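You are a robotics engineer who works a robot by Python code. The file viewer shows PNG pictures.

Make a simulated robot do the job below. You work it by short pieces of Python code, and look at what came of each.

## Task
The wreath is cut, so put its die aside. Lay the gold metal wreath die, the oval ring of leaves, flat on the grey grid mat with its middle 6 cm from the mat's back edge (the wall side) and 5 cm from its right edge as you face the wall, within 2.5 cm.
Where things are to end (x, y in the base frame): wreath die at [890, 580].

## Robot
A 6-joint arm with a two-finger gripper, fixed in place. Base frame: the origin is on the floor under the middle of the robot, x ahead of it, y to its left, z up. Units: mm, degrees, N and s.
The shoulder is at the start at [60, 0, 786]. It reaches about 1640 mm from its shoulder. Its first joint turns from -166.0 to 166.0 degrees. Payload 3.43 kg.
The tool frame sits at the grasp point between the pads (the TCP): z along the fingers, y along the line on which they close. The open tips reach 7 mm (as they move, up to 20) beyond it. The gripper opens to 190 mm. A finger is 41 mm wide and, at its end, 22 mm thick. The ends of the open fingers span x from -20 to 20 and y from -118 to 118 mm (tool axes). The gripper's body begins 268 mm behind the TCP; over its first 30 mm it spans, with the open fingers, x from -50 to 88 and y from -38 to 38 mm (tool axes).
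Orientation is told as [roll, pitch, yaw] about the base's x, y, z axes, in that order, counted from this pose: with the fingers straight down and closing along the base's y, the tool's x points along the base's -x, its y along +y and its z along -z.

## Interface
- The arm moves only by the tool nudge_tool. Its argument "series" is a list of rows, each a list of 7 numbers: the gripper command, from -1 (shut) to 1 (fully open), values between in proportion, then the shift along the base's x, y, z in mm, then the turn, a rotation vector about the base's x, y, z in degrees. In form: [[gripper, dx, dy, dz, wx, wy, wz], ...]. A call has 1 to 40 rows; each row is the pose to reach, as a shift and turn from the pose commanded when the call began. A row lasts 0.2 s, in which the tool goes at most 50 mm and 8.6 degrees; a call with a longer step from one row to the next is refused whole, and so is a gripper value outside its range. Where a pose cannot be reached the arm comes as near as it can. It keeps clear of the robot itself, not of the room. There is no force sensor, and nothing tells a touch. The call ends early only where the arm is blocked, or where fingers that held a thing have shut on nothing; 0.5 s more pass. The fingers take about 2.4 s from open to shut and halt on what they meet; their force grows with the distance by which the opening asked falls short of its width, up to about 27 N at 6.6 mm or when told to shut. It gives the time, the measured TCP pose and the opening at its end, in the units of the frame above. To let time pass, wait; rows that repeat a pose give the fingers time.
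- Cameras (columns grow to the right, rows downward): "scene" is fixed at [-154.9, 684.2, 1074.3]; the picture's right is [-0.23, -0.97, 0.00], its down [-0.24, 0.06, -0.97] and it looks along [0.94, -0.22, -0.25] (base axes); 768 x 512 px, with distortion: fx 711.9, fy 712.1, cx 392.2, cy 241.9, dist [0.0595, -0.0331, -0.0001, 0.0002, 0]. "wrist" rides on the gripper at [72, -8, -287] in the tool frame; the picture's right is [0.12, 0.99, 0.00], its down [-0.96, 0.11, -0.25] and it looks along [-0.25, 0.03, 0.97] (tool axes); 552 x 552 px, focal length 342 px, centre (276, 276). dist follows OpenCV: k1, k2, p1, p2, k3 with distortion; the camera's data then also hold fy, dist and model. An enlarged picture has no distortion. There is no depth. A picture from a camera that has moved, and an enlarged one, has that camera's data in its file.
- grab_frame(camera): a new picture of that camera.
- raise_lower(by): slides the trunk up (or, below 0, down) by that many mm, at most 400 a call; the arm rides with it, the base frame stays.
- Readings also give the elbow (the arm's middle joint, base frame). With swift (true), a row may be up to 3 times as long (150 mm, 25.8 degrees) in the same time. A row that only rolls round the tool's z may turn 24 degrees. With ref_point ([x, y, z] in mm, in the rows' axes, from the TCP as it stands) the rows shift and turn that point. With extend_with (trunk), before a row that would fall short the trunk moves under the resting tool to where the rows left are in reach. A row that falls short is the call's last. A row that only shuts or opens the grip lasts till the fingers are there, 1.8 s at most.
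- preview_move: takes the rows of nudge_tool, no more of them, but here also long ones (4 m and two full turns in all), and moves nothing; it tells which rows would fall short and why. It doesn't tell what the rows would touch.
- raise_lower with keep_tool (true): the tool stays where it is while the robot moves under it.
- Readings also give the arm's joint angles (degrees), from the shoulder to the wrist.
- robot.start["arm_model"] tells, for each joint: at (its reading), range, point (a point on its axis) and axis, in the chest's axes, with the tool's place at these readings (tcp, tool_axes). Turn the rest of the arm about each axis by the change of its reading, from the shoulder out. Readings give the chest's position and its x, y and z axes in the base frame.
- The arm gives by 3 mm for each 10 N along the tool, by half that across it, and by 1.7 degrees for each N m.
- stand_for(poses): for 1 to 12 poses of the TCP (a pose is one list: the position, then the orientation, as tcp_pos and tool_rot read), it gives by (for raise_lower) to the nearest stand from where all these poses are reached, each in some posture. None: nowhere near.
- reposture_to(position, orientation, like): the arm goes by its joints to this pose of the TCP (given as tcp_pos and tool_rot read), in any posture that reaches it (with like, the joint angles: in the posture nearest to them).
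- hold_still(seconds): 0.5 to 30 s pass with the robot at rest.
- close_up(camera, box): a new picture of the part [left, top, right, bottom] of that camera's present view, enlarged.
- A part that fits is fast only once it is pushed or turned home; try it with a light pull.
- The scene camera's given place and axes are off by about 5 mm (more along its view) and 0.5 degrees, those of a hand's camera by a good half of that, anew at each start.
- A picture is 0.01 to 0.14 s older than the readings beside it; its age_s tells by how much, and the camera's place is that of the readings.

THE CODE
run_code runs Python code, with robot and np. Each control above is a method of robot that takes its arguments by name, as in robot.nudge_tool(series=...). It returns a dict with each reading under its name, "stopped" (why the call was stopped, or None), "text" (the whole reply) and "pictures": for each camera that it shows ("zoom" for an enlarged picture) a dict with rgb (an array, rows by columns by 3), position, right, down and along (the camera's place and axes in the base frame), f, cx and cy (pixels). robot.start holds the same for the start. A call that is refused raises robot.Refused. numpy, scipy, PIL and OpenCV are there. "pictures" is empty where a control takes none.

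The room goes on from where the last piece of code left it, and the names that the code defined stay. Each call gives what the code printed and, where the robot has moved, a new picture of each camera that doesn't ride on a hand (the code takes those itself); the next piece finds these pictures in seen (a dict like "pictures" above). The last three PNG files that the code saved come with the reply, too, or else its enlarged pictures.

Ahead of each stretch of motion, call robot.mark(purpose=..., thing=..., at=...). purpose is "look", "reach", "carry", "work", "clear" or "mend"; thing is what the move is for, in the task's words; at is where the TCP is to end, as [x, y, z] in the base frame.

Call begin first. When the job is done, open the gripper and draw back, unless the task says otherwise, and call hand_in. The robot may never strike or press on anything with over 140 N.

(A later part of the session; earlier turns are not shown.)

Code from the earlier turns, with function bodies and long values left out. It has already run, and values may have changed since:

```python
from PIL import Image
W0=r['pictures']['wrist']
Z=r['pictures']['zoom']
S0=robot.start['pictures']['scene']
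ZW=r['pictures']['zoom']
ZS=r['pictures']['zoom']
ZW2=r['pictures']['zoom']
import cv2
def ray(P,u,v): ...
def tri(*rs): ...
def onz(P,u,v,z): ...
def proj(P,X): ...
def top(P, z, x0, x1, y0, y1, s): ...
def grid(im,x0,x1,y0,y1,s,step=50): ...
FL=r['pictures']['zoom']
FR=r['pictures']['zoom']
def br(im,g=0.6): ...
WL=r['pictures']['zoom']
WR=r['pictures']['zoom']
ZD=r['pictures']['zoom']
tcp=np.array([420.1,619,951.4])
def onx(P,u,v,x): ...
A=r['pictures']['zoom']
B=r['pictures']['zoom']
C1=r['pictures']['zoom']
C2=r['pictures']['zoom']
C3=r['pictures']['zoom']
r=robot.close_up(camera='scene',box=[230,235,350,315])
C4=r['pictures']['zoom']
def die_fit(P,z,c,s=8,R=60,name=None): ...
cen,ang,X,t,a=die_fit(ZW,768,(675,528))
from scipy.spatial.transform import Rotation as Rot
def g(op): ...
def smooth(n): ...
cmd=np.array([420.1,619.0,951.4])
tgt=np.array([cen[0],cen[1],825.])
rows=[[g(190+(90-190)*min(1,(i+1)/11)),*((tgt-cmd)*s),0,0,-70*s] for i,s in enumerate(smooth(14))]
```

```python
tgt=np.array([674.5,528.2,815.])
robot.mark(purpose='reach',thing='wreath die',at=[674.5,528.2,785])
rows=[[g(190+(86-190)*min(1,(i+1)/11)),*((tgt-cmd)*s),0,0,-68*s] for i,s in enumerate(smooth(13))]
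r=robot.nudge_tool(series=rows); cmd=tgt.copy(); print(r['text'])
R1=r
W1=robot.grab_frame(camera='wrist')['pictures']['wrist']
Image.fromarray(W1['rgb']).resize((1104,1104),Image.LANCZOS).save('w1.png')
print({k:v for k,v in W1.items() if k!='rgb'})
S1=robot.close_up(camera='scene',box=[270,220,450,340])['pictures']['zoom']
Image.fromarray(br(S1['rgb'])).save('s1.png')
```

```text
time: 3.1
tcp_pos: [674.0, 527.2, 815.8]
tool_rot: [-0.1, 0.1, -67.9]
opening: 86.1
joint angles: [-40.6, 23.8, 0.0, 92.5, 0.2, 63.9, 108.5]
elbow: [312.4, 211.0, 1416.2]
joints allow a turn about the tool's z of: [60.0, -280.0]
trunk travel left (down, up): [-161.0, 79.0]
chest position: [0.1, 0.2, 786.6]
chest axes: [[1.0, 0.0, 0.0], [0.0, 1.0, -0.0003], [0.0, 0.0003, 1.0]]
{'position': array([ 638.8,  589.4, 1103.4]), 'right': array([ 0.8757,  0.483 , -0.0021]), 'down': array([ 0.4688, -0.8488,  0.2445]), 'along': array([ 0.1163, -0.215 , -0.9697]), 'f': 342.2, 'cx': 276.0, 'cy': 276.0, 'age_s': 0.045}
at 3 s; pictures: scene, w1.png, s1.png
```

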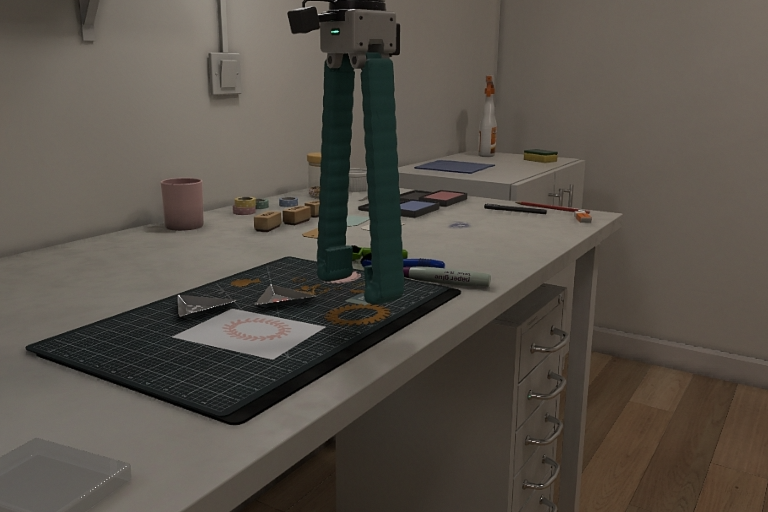

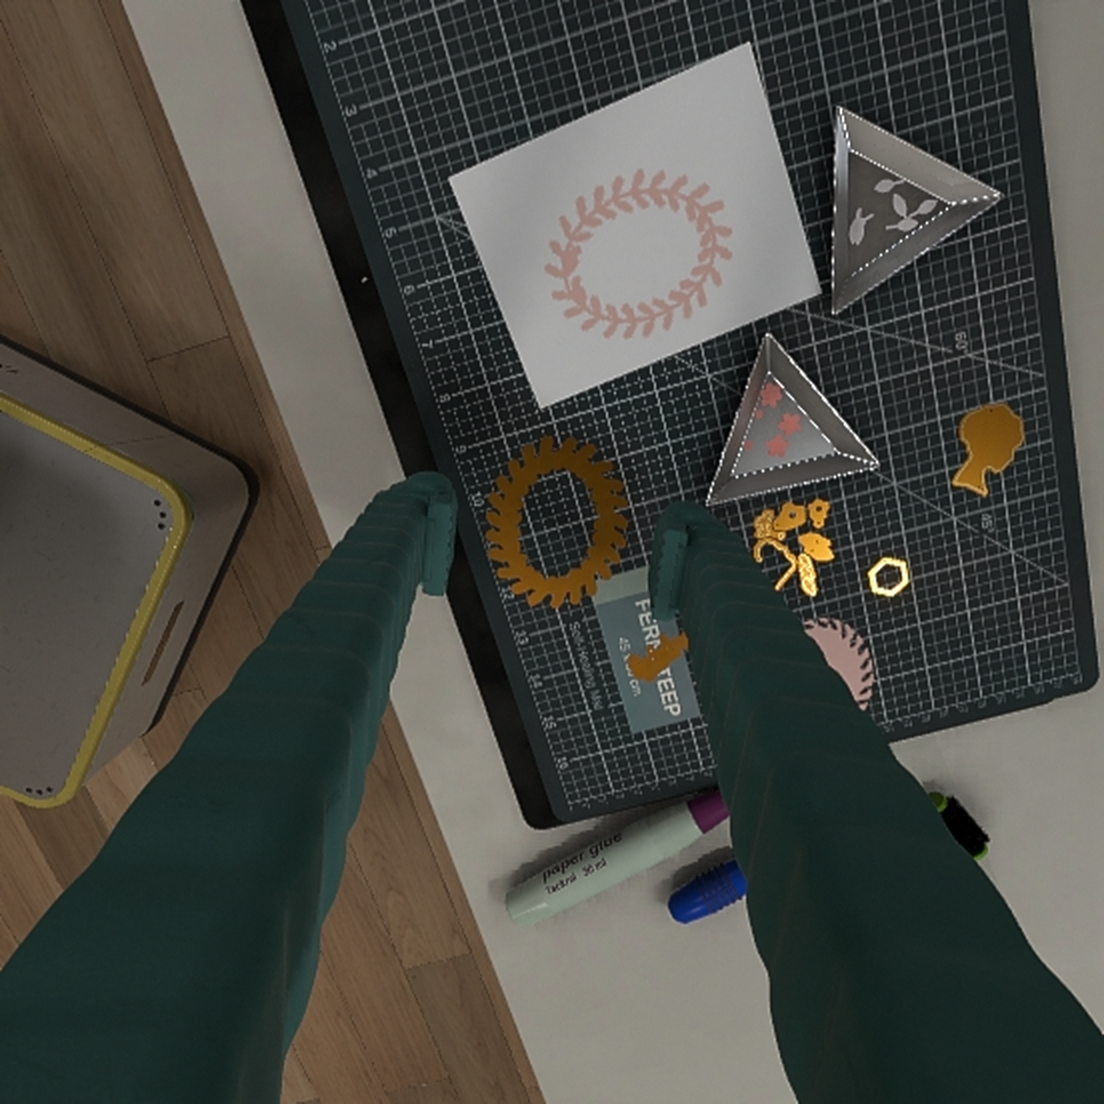

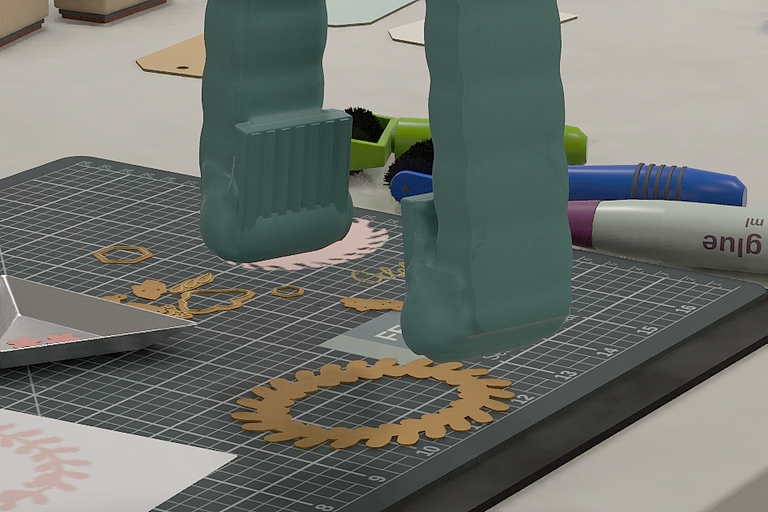

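```python
S1b=robot.close_up(camera='scene',box=[305,238,415,311])['pictures']['zoom']
Image.fromarray(br(S1b['rgb'],0.5)).resize((1536,1024),Image.LANCZOS).save('s1.png')
ZW1=robot.close_up(camera='wrist',box=[195,180,365,350])['pictures']['zoom']
Image.fromarray(br(ZW1['rgb'])).resize((1104,1104),Image.LANCZOS).save('w1.png')
prs={'card right':((W1,541/2,408/2),(ZW,447,190)),
'card near':((W1,449/2,177/2),(ZW2,783/2,111/2)),
'card far':((W1,822/2,294/2),(ZW2,836/2,570/2)),
'card left':((W1,750/2,41/2),(ZW2,1065/2,383/2)),
'speck':((W1,364/2,280/2),(ZW2,616/2,45/2)),
'hex':((W1,888/2,577/2),(ZW2,538/2,789/2)),
'tray':((W1,706/2,504/2),(ZW,414,492)),
'label':((W1,633/2,733/2),(ZW2,165/2,592/2)),
}
for k,(a,b) in prs.items():
    p,e=tri(ray(*a),ray(*b));print(k,p.round(1),np.round(e,1))
for z in (762,765,768,771):
    c0,a0,X0,_,_=die_fit(ZW,z,(675,528)); c1,a1,X1,t,a=die_fit(ZW1,z,(675,528))
    print(z,c0.round(1),round(a0,1),np.sqrt(np.linalg.eigvalsh(np.cov(X0.T))).round(2),c1.round(1),round(a1,1),np.sqrt(np.linalg.eigvalsh(np.cov(X1.T))).round(2))
# grid period
def period(P,z,a):
    t=top(P,z,*a).astype(float).mean(-1); s=a[4]
    t=np.clip(t-cv2.GaussianBlur(t,(0,0),3*s),-10,25)
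    t*=np.outer(np.hanning(t.shape[0]),np.hanning(t.shape[1]))
    xs=np.arange(t.shape[1])/s;ys=-np.arange(t.shape[0])/s
    from scipy.optimize import minimize
    out=[]
    for th in (45,135):
        def f(p):
            k=2*np.pi/p[0];return -abs(np.exp(1j*k*np.sin(np.radians(p[1]))*ys)@t@np.exp(1j*k*np.cos(np.radians(p[1]))*xs))
        best=min(((f((p,q)),p,q) for p in np.arange(6.1,6.7,0.05) for q in np.arange(th-3,th+3,0.5)))
        out.append(minimize(f,best[1:],method='Nelder-Mead').x.round(3))
    return out
print(period(ZW2,768,(620,900,420,700,3)))
print(period(ZW1,768,(600,760,450,610,4)))
print(period(W1,768,(550,950,420,800,2)))
```

```text
card right [640.  574.5 767.5] [0.4 0.4]
card near [555.9 643.  767.7] [0.4 0.4]
card far [729.4 683.3 765.7] [0. 0.]
card left [644.4 751.6 767.4] [0.5 0.5]
speck [540.4 586.1 765.5] [0.1 0.1]
hex [835.9 586.2 766.9] [0.1 0.1]
tray [731.3 574.  777.7] [0. 0.]
label [767.  446.7 766.2] [0.3 0.3]
762 [678.6 527.2] 24.3 [20.58 24.7 ] [674.8 526.9] 24.0 [20.58 24.73]
765 [676.5 527.7] 24.3 [20.45 24.55] [674.5 527.4] 24.0 [20.4  24.51]
768 [674.5 528.2] 24.3 [20.32 24.39] [674.2 528. ] 24.0 [20.21 24.29]
771 [672.4 528.7] 24.3 [20.19 24.24] [673.9 528.5] 24.0 [20.03 24.08]
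[array([ 6.349, 45.228]), array([  6.354, 135.394])]
[array([ 6.37 , 45.401]), array([  6.349, 135.26 ])]
[array([ 6.358, 45.269]), array([  6.355, 135.255])]
at 3 s; pictures: s1.png, w1.png
```

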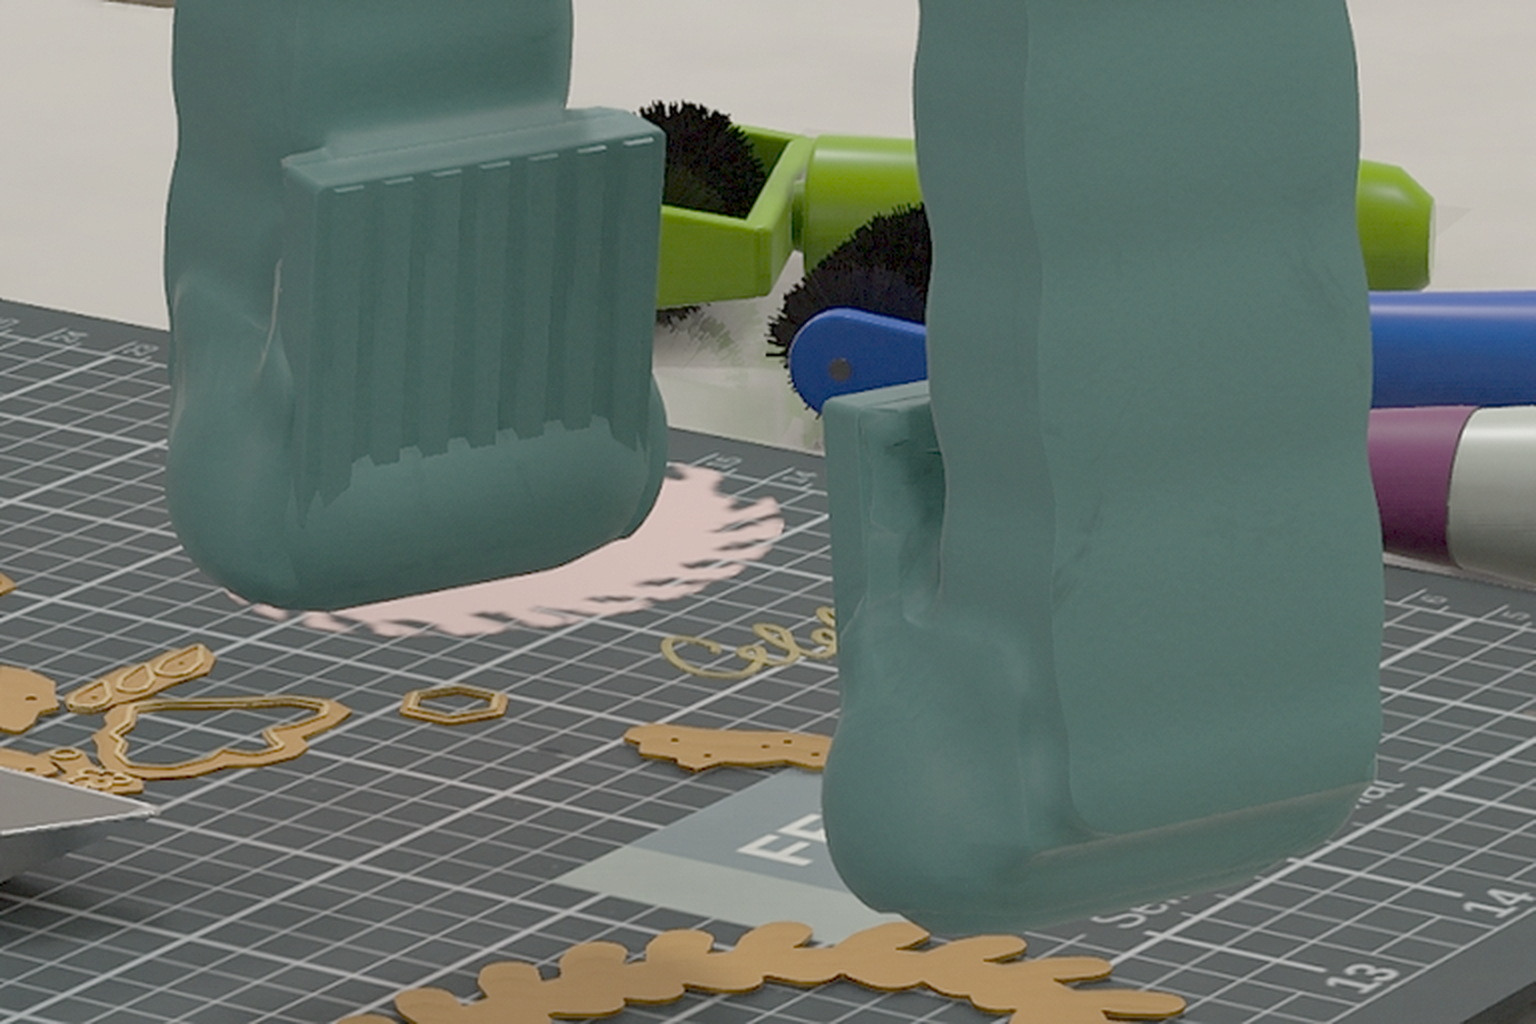

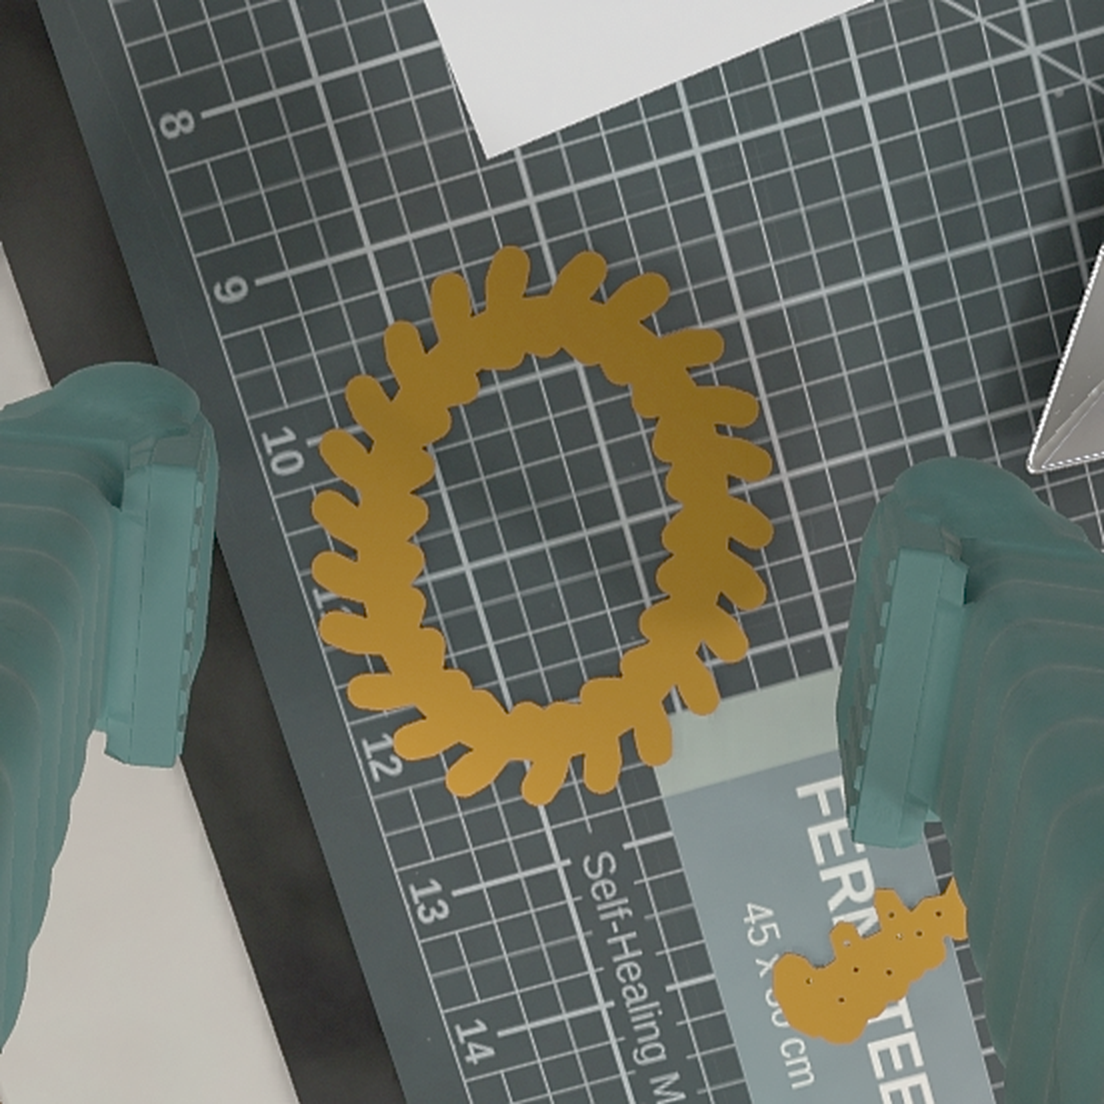

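```python
u=np.array([np.cos(np.radians(22.1)),np.sin(np.radians(22.1)),0]);n=np.array([-u[1],u[0],0])
t1=np.array(R1['tcp_pos'])
for h in (20,25,30):
    for uv in [(197,463),(180,767),(891,550),(854,843)]:
        p=onz(ZW1,uv[0]/2-.25,uv[1]/2-.25,t1[2]+h)-t1; print(h,uv,(p@u).round(1),(p@n).round(1))
for nm,a,b in [('far pad top, cam side',(ZW1,891/2,550/2),(S1b,322/2,190/2)),('far pad top, other',(ZW1,854/2,843/2),(S1b,664/2,133/2)),('near pad top cam side',(ZW1,197/2,463/2),(S1b,824/2,402/2))]:
    p,e=tri(ray(*a),ray(*b));p-=t1;print(nm,(p@u).round(1),(p@n).round(1),p[2].round(1),e)
for uv in [(217,480),(212,600),(862,540),(837,700),(130,362),(960,458)]:
    p=onz(ZW1,uv[0]/2-.25,uv[1]/2-.25,t1[2]-6)-t1; print(uv,(p@u).round(1),(p@n).round(1))
```

```text
20 (197, 463) -44.1 19.2
20 (180, 767) -43.1 -19.9
20 (891, 550) 41.7 18.5
20 (854, 843) 43.0 -19.8
25 (197, 463) -43.5 20.1
25 (180, 767) -42.4 -18.2
25 (891, 550) 40.7 19.4
25 (854, 843) 42.0 -18.1
30 (197, 463) -42.8 21.1
30 (180, 767) -41.8 -16.5
30 (891, 550) 39.8 20.4
30 (854, 843) 41.1 -16.4
far pad top, cam side 42.1 20.6 22.8 [np.float64(1.860801467118602), np.float64(1.8608014671187083)]
far pad top, other 43.6 -17.1 22.3 [np.float64(2.1691830953580333), np.float64(2.1691830953578224)]
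near pad top cam side -42.5 21.7 23.8 [np.float64(2.0723762301768804), np.float64(2.0723762301770186)]
(217, 480) -44.6 12.2
(212, 600) -43.9 -4.4
(862, 540) 42.5 14.3
(837, 700) 42.6 -8.3
(130, 362) -57.4 26.6
(960, 458) 53.8 26.9
at 3 s; pictures: none, as the robot has not moved
```

```python
def move(tgt,op0,op1,nr,rot=(0,0,0),extra=0):
    global cmd
    tgt=np.array(tgt,float)
    rows=[[g(op0+(op1-op0)*s),*((tgt-cmd)*s),*(np.array(rot)*s)] for s in smooth(nr)]
    rows+=[rows[-1]]*extra
    r=robot.nudge_tool(series=[[float(x) for x in q] for q in rows]); cmd=tgt.copy()
    print('cmd',cmd,'tcp',r['tcp_pos'],r['tool_rot'],'op',r['opening'],'stopped',r['stopped'],'t',r['time'],r['joint angles'])
    return r
def look(wbox=[195,180,365,350],sbox=[305,265,415,338]):
    w=robot.close_up(camera='wrist',box=wbox)['pictures']['zoom']
    s=robot.close_up(camera='scene',box=sbox)['pictures']['zoom']
    f=robot.grab_frame(camera='wrist')['pictures']['wrist']
    Image.fromarray(br(w['rgb'])).resize((1104,1104),Image.LANCZOS).save('w.png')
    Image.fromarray(br(s['rgb'],0.5)).resize((1536,1024),Image.LANCZOS).save('s.png')
    print('cam',f['position'])
    return w,s,f
R2=move([675.2,529.0,784.5],86,79,5)
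ZW2_,S2,W2=look()
print(period(W2,768,(550,950,420,800,2)))
```

```text
cmd [675.2 529.  784.5] tcp [675.3, 529.4, 785.1] [0.0, 0.0, -67.8] op 80.1 stopped None t 4.6 [-40.7, 24.9, 0.0, 94.3, 0.0, 61.0, 108.6]
cam [ 640.9  591.1 1073.1]
[array([ 6.366, 45.302]), array([  6.362, 135.265])]
at 5 s; pictures: scene, w.png, s.png
```

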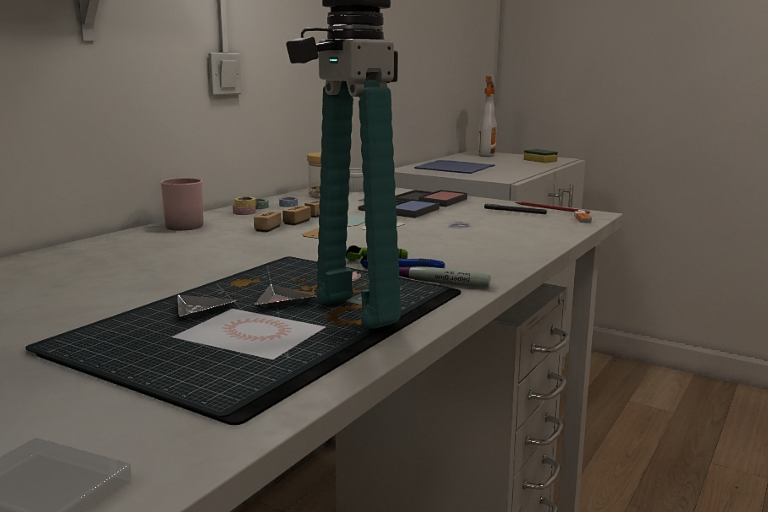

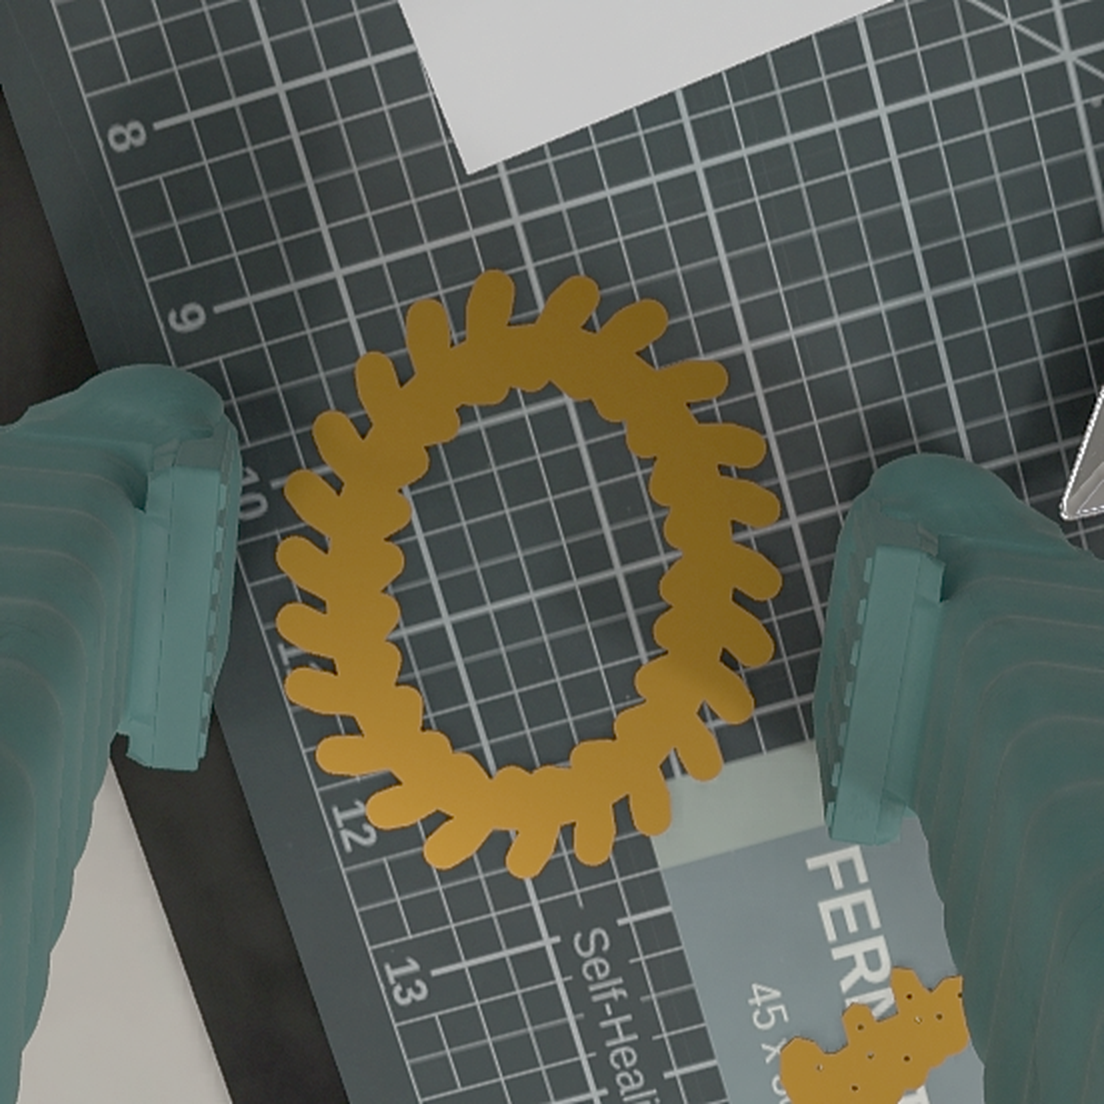

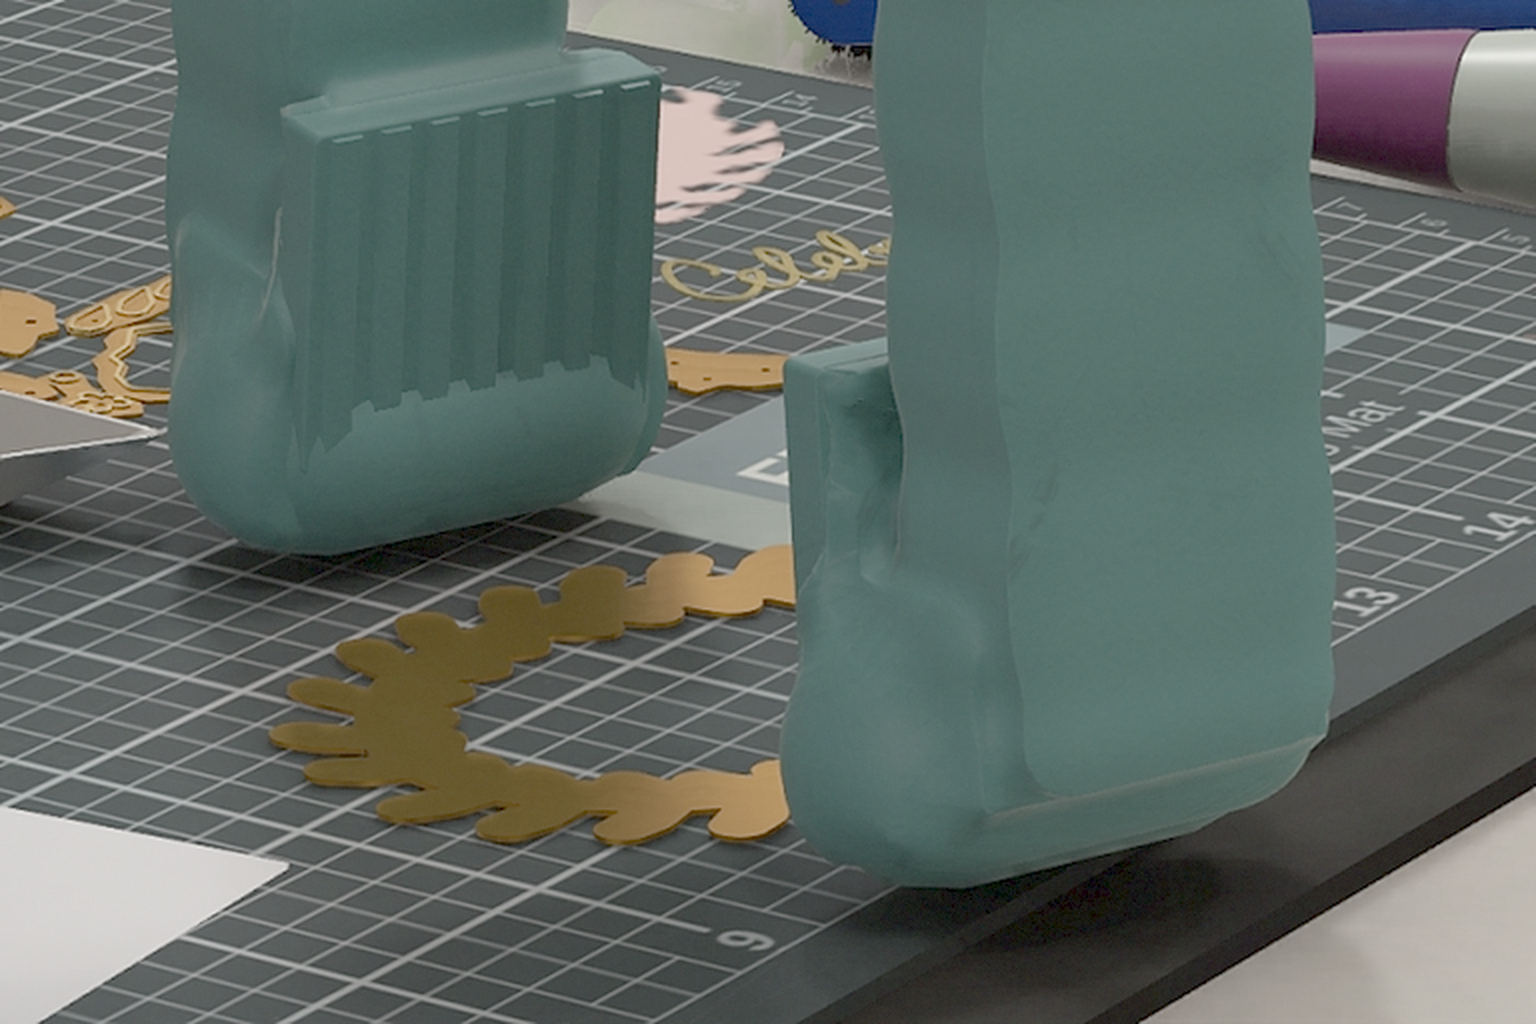

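```python
from scipy.optimize import least_squares
def adj(P,d):
    Q=dict(P);R=Rot.from_rotvec(np.radians(d[3:])).as_matrix()
    Q['position']=np.array(P['position'])+d[:3]
    for k in('right','down','along'):Q[k]=R@np.array(P[k])
    return Q
def withpose(P,Q):
    P=dict(P)
    for k in('position','right','down','along'):P[k]=Q[k]
    return P
def matches(ref,P,pts,z=768,half=14,search=3,s=4,thr=0.7,blur=0.5):
    out=[]
    for x,y in pts:
        ok=True
        for Q in (ref,P):
            uv=proj(Q,[[x+a,y+b,z] for a in(-half-search,half+search) for b in(-half-search,half+search)])
            if uv.min()<0 or uv[:,0].max()>Q['rgb'].shape[1] or uv[:,1].max()>Q['rgb'].shape[0]: ok=False
        if not ok: continue
        A=top(ref,z,x-half,x+half,y-half,y+half,s).astype(np.float32).mean(-1)
        B=top(P,z,x-half-search,x+half+search,y-half-search,y+half+search,s).astype(np.float32).mean(-1)
        A=cv2.GaussianBlur(A,(0,0),blur*s)-cv2.GaussianBlur(A,(0,0),4*s);B=cv2.GaussianBlur(B,(0,0),blur*s)-cv2.GaussianBlur(B,(0,0),4*s)
        M=cv2.matchTemplate(B,A,cv2.TM_CCOEFF_NORMED);_,mx,_,(i,j)=cv2.minMaxLoc(M)
        if mx<thr or i in(0,M.shape[1]-1) or j in(0,M.shape[0]-1):continue
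        di=(M[j,i-1]-M[j,i+1])/(2*(M[j,i-1]-2*M[j,i]+M[j,i+1]));dj=(M[j-1,i]-M[j+1,i])/(2*(M[j-1,i]-2*M[j,i]+M[j+1,i]))
        out.append(([x,y,z],proj(P,[x+(i+di)/s-search,y-((j+dj)/s-search),z])[0],P))
    return out
def solve(ms):
    def f(d): return np.concatenate([(proj(adj(P,d),X)[0]-uv)*700/P['f'] for X,uv,P in ms])
    r=least_squares(f,np.zeros(6),loss='soft_l1',f_scale=0.2)
    return r.x,np.median(abs(r.fun))
e1=np.array([np.cos(np.radians(-44.72)),np.sin(np.radians(-44.72))]);e2=np.array([-e1[1],e1[0]])
pts=[tuple(np.round(np.array([440,695])+a*e1+b*e2).astype(int)) for a in range(25,440,22) for b in range(22,290,22)]
# coarse scene pose from hand-picked points
hp=[((ZS,164,330),(ZW,447,190)),((ZS,288,166),(ZW,290,448)),((Z,186,331),(ZW2,783/2,111/2)),((Z,83,202),(ZW2,836/2,570/2)),((S0,173,337),(ZW2,1065/2,383/2)),((ZS,240,84),(ZW2,414/2,660/2)),((C1,250,265),(W0,658/2,538/2)),((C4,1003-768,197),(ZW2,627/2,973/2))]
ms=[(onz(*b,768),np.array(a[1:]),a[0]) for a,b in hp]
d0,e=solve(ms);print(d0.round(2),e)
zs=[robot.close_up(camera='scene',box=b)['pictures']['zoom'] for b in ([20,290,220,423],[130,290,330,423],[130,240,310,360])]+[Z,ZS]
zs=[adj(q,d0) for q in zs]
ms=sum([matches(W1,q,pts) for q in zs],[]);d1,e=solve(ms);print(len(ms),d1.round(2),e)
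SC=adj(zs[0],d1);print(SC['position'])
ms=matches(W1,W2,pts);d2,e=solve(ms);W2c=adj(W2,d2);print(len(ms),d2.round(2),e,W2c['position']-W1['position'])
for nm,a,b in [('far pad top, cam side',(ZW1,891/2,550/2),(S1b,322/2,190/2)),('far pad top, other',(ZW1,854/2,843/2),(S1b,664/2,133/2)),('near pad top cam side',(ZW1,197/2,463/2),(S1b,824/2,402/2))]:
    p,e=tri(ray(*a),ray(withpose(b[0],SC),*b[1:]));p-=t1;print(nm,(p@u).round(1),(p@n).round(1),p[2].round(1),np.round(e,2))
for uv,x in [((487,140),439),((350,468),407),((390,457),407)]:
    print((onx(withpose(FL,SC),*uv,x)-tcp).round(1))
```

```text
[-13.42  -5.48   9.47  -0.46   0.08   0.4 ] 0.14926314925800577
236 [ 4.06  3.35 -3.4  -0.14 -0.11 -0.19] 0.08537377700594029
[-164.25718179  682.06158984 1080.36703887]
150 [-1.34  0.79 -0.36  0.08  0.01 -0.  ] 0.07511727067444937 [  0.76406175   2.49179482 -30.66298406]
far pad top, cam side 40.3 20.3 28.5 [0.29 0.29]
far pad top, other 41.5 -16.9 28.2 [0.15 0.15]
near pad top cam side -43.0 20.6 28.7 [0.21 0.21]
[18.9 87.1 35.7]
[-13.1 106.7  -4.5]
[-13.1 101.3  -3.2]
at 5 s; pictures: 031_zoom.png, 032_zoom.png, 033_zoom.png
```

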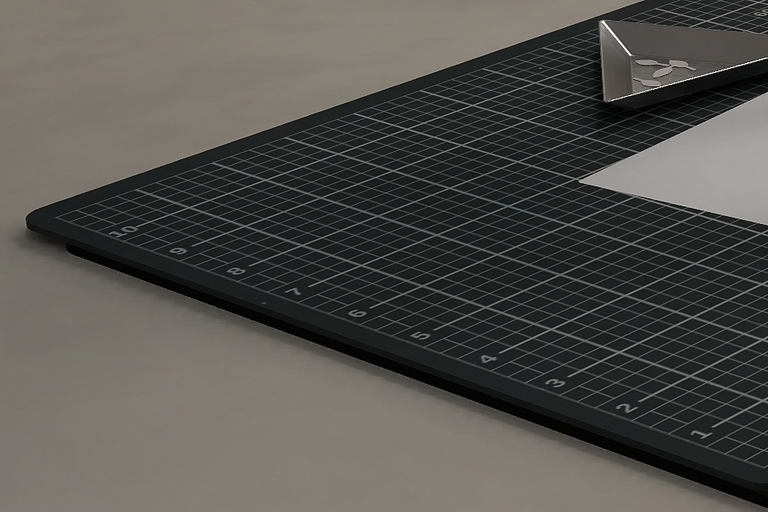

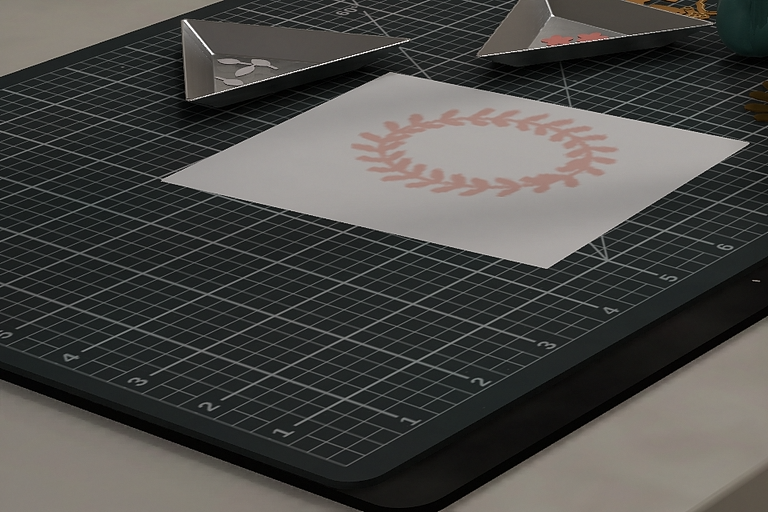

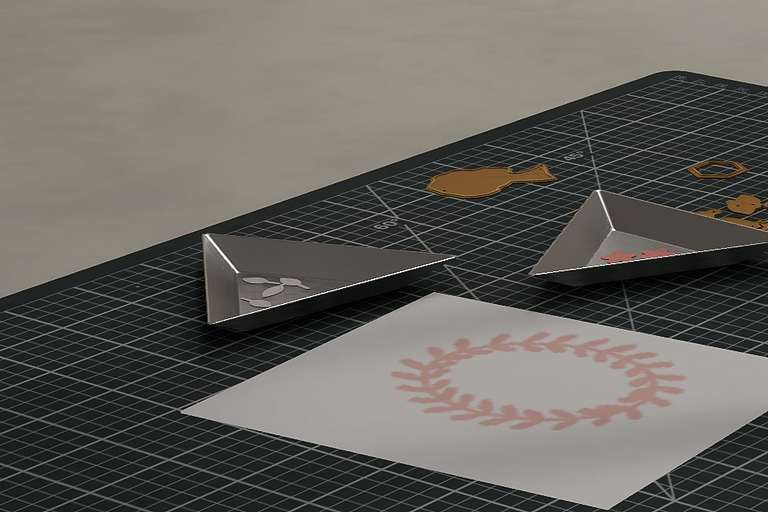

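```python
R3=move([675.2,529.0,780.8],79,74,3)
ZW3,S3,W3=look()
def reg(W):
    ms=matches(W1,W,pts);d,e=solve(ms);Wc=adj(W,d);print('reg',len(ms),d.round(2),round(e,3),'cam',Wc['position'].round(2));return Wc
W3c=reg(W3);print(W2c['position'])
```

```text
cmd [675.2 529.  780.8] tcp [675.6, 528.4, 784.4] [0.0, 0.0, -67.9] op 74.0 stopped None t 5.3 [-40.7, 24.9, 0.0, 94.5, 0.0, 60.7, 108.6]
cam [ 639.8  591.2 1072.9]
reg 145 [-0.84  0.03 -1.44  0.   -0.04 -0.03] 0.081 cam [ 638.96  591.23 1071.46]
[ 639.56406175  591.89179482 1072.73701594]
at 5 s; pictures: scene, w.png, s.png
```

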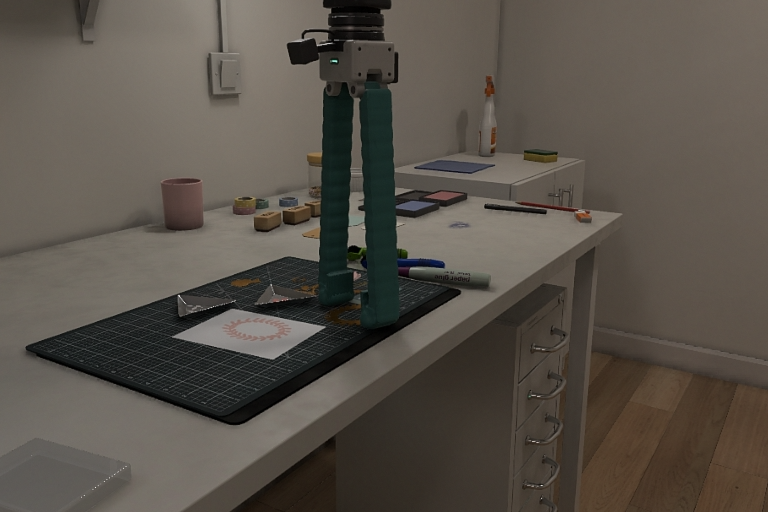

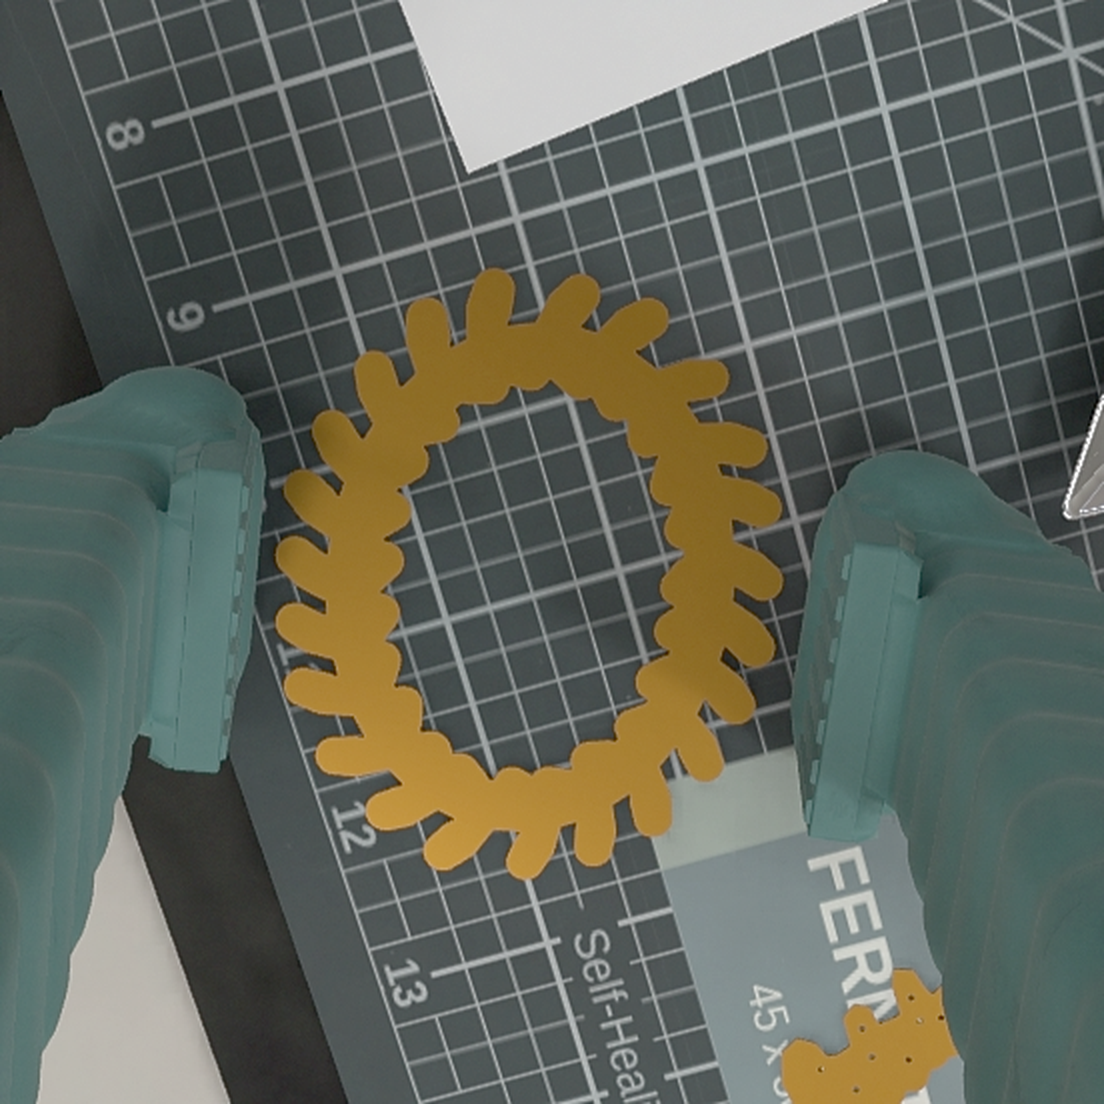

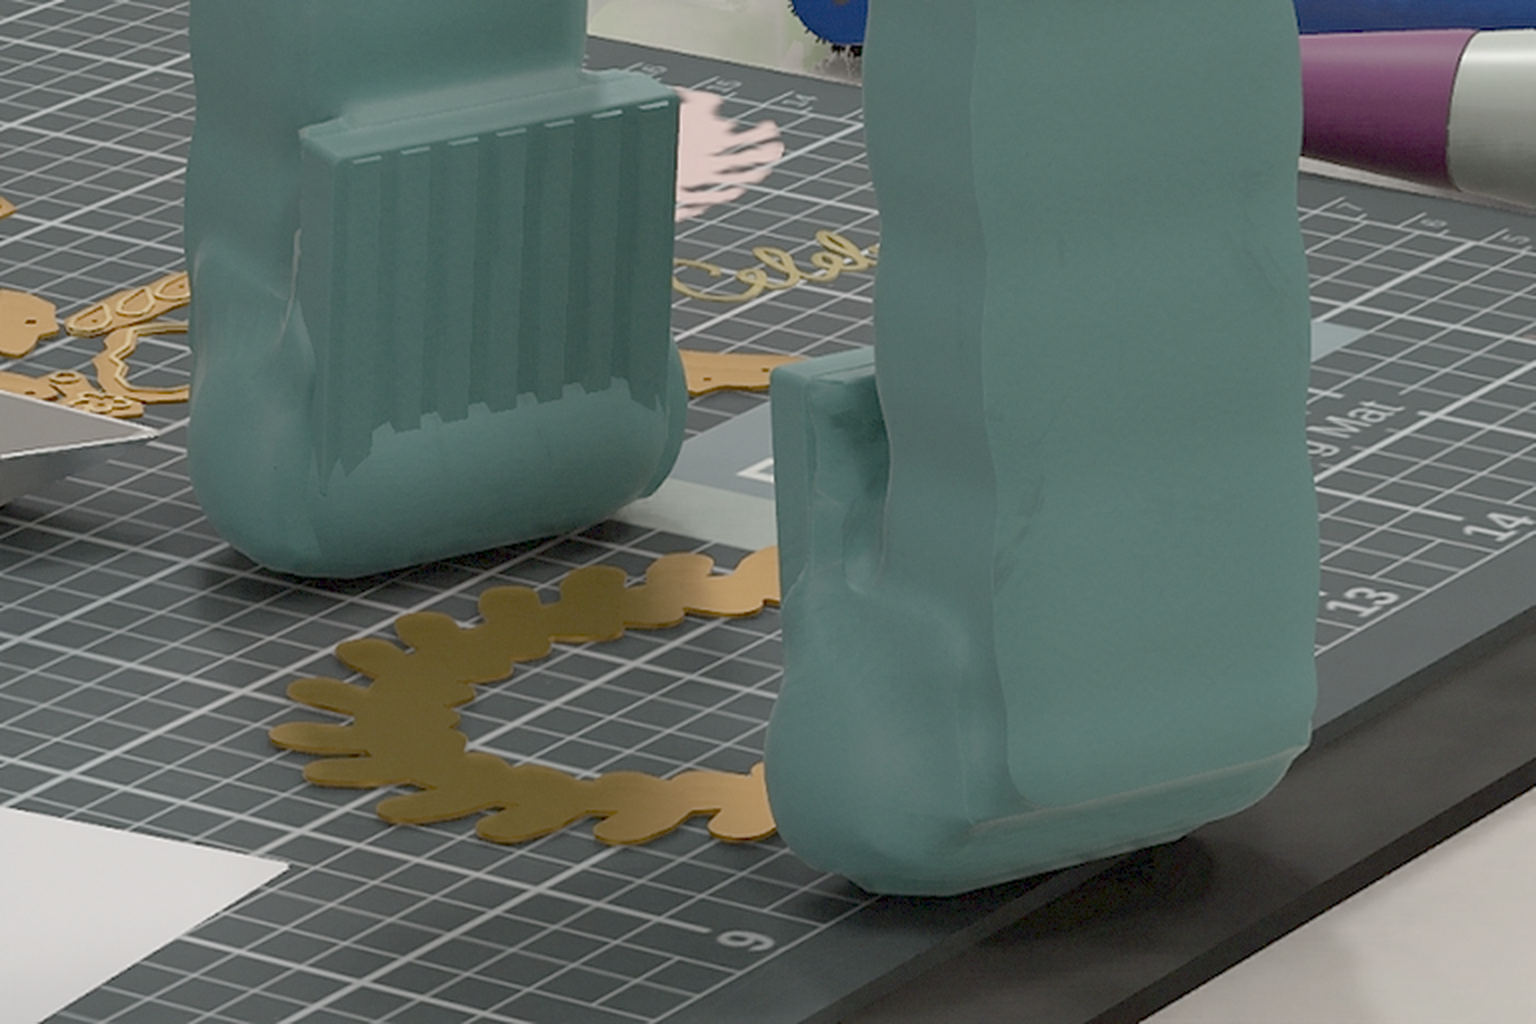

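```python
R4=move([675.2,529.0,781.5],74,66,3,extra=1)
ZW4,S4,W4=look()
W4c=reg(W4)
```

```text
cmd [675.2 529.  781.5] tcp [675.2, 528.0, 784.7] [0.0, 0.0, -67.9] op 66.9 stopped None t 6.7 [-40.6, 24.8, 0.0, 94.5, 0.0, 60.7, 108.5]
cam [ 639.6  591.  1071. ]
reg 141 [-1.08 -0.32  0.73  0.03 -0.04 -0.04] 0.078 cam [ 638.52  590.68 1071.73]
at 7 s; pictures: scene, w.png, s.png
```

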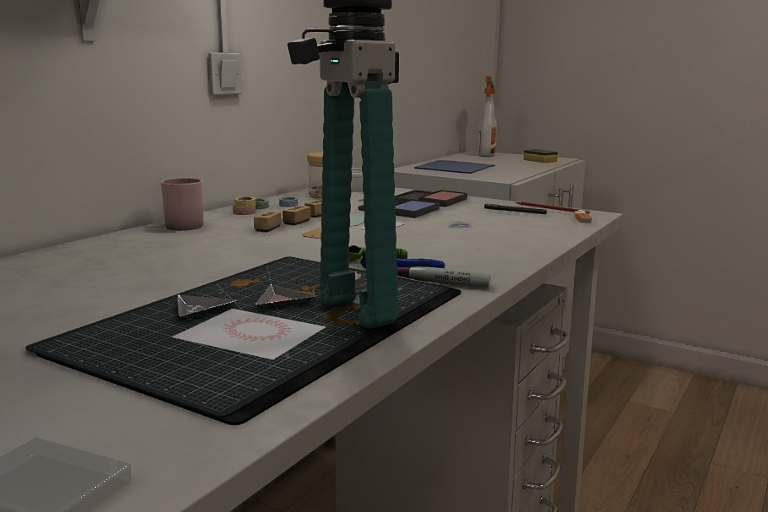

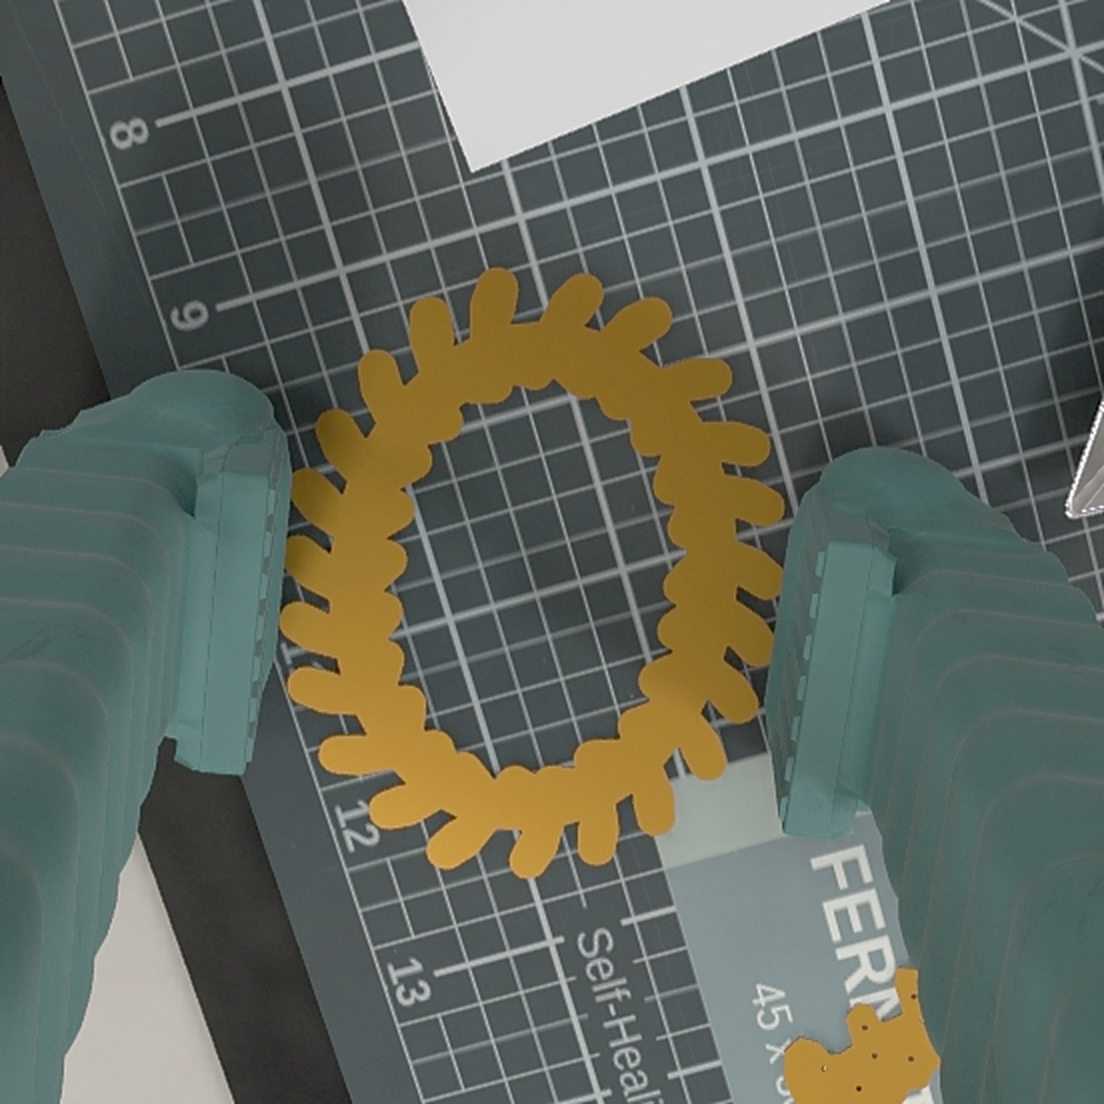

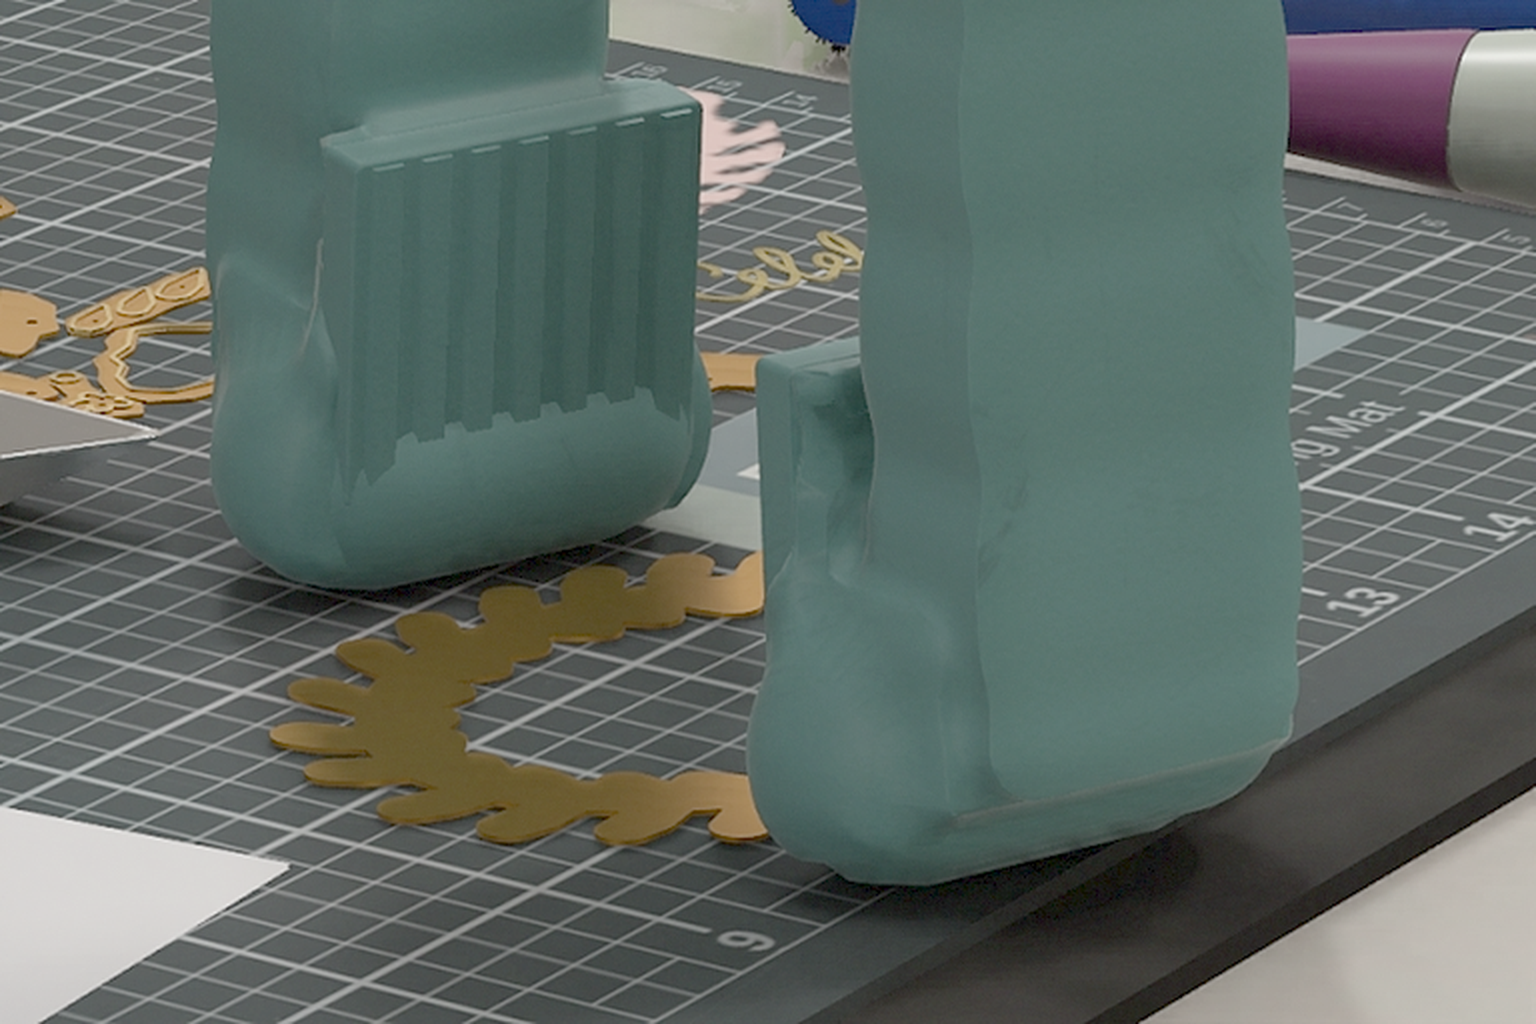

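```python
R5=move([675.2,529.0,781.7],66,60,3,extra=1)
ZW5,S5,W5=look()
W5c=reg(W5)
for zw,wc in((ZW3,W3c),(ZW4,W4c),(ZW5,W5c)):
    c,a_,X_,_,_=die_fit(withpose(zw,wc),769,(675,528));print(c.round(2),round(a_,2))
def shift(A,B,box):
    x0,y0,x1,y1=box
    f=lambda P:(P['rgb'][y0:y1,x0:x1,0].astype(np.float32)-P['rgb'][y0:y1,x0:x1,2])
    M=np.eye(2,3,dtype=np.float32)
    cv2.findTransformECC(f(A),f(B),M,cv2.MOTION_TRANSLATION);return M[:,2]
print(shift(S3,S4,(120,310,340,430)),shift(S3,S5,(120,310,340,430)))
```

```text
cmd [675.2 529.  781.7] tcp [673.7, 528.8, 784.3] [0.0, 0.0, -67.9] op 59.7 stopped stopped in row 2: the held thing left the tool; the commanded pose is now the measured one t 8.6 [-40.7, 24.8, 0.0, 94.4, 0.0, 60.7, 108.6]
cam [ 639.9  591.5 1071.3]
reg 140 [-0.99 -0.28  0.71  0.03 -0.03 -0.03] 0.075 cam [ 638.91  591.22 1072.01]
[674.03 528.1 ] 23.79
[674.08 528.12] 23.29
[674.8  528.12] 21.49
[0.262836  0.0750707] [ 0.1840745  -0.02098762]
at 9 s; pictures: scene, w.png, s.png
```

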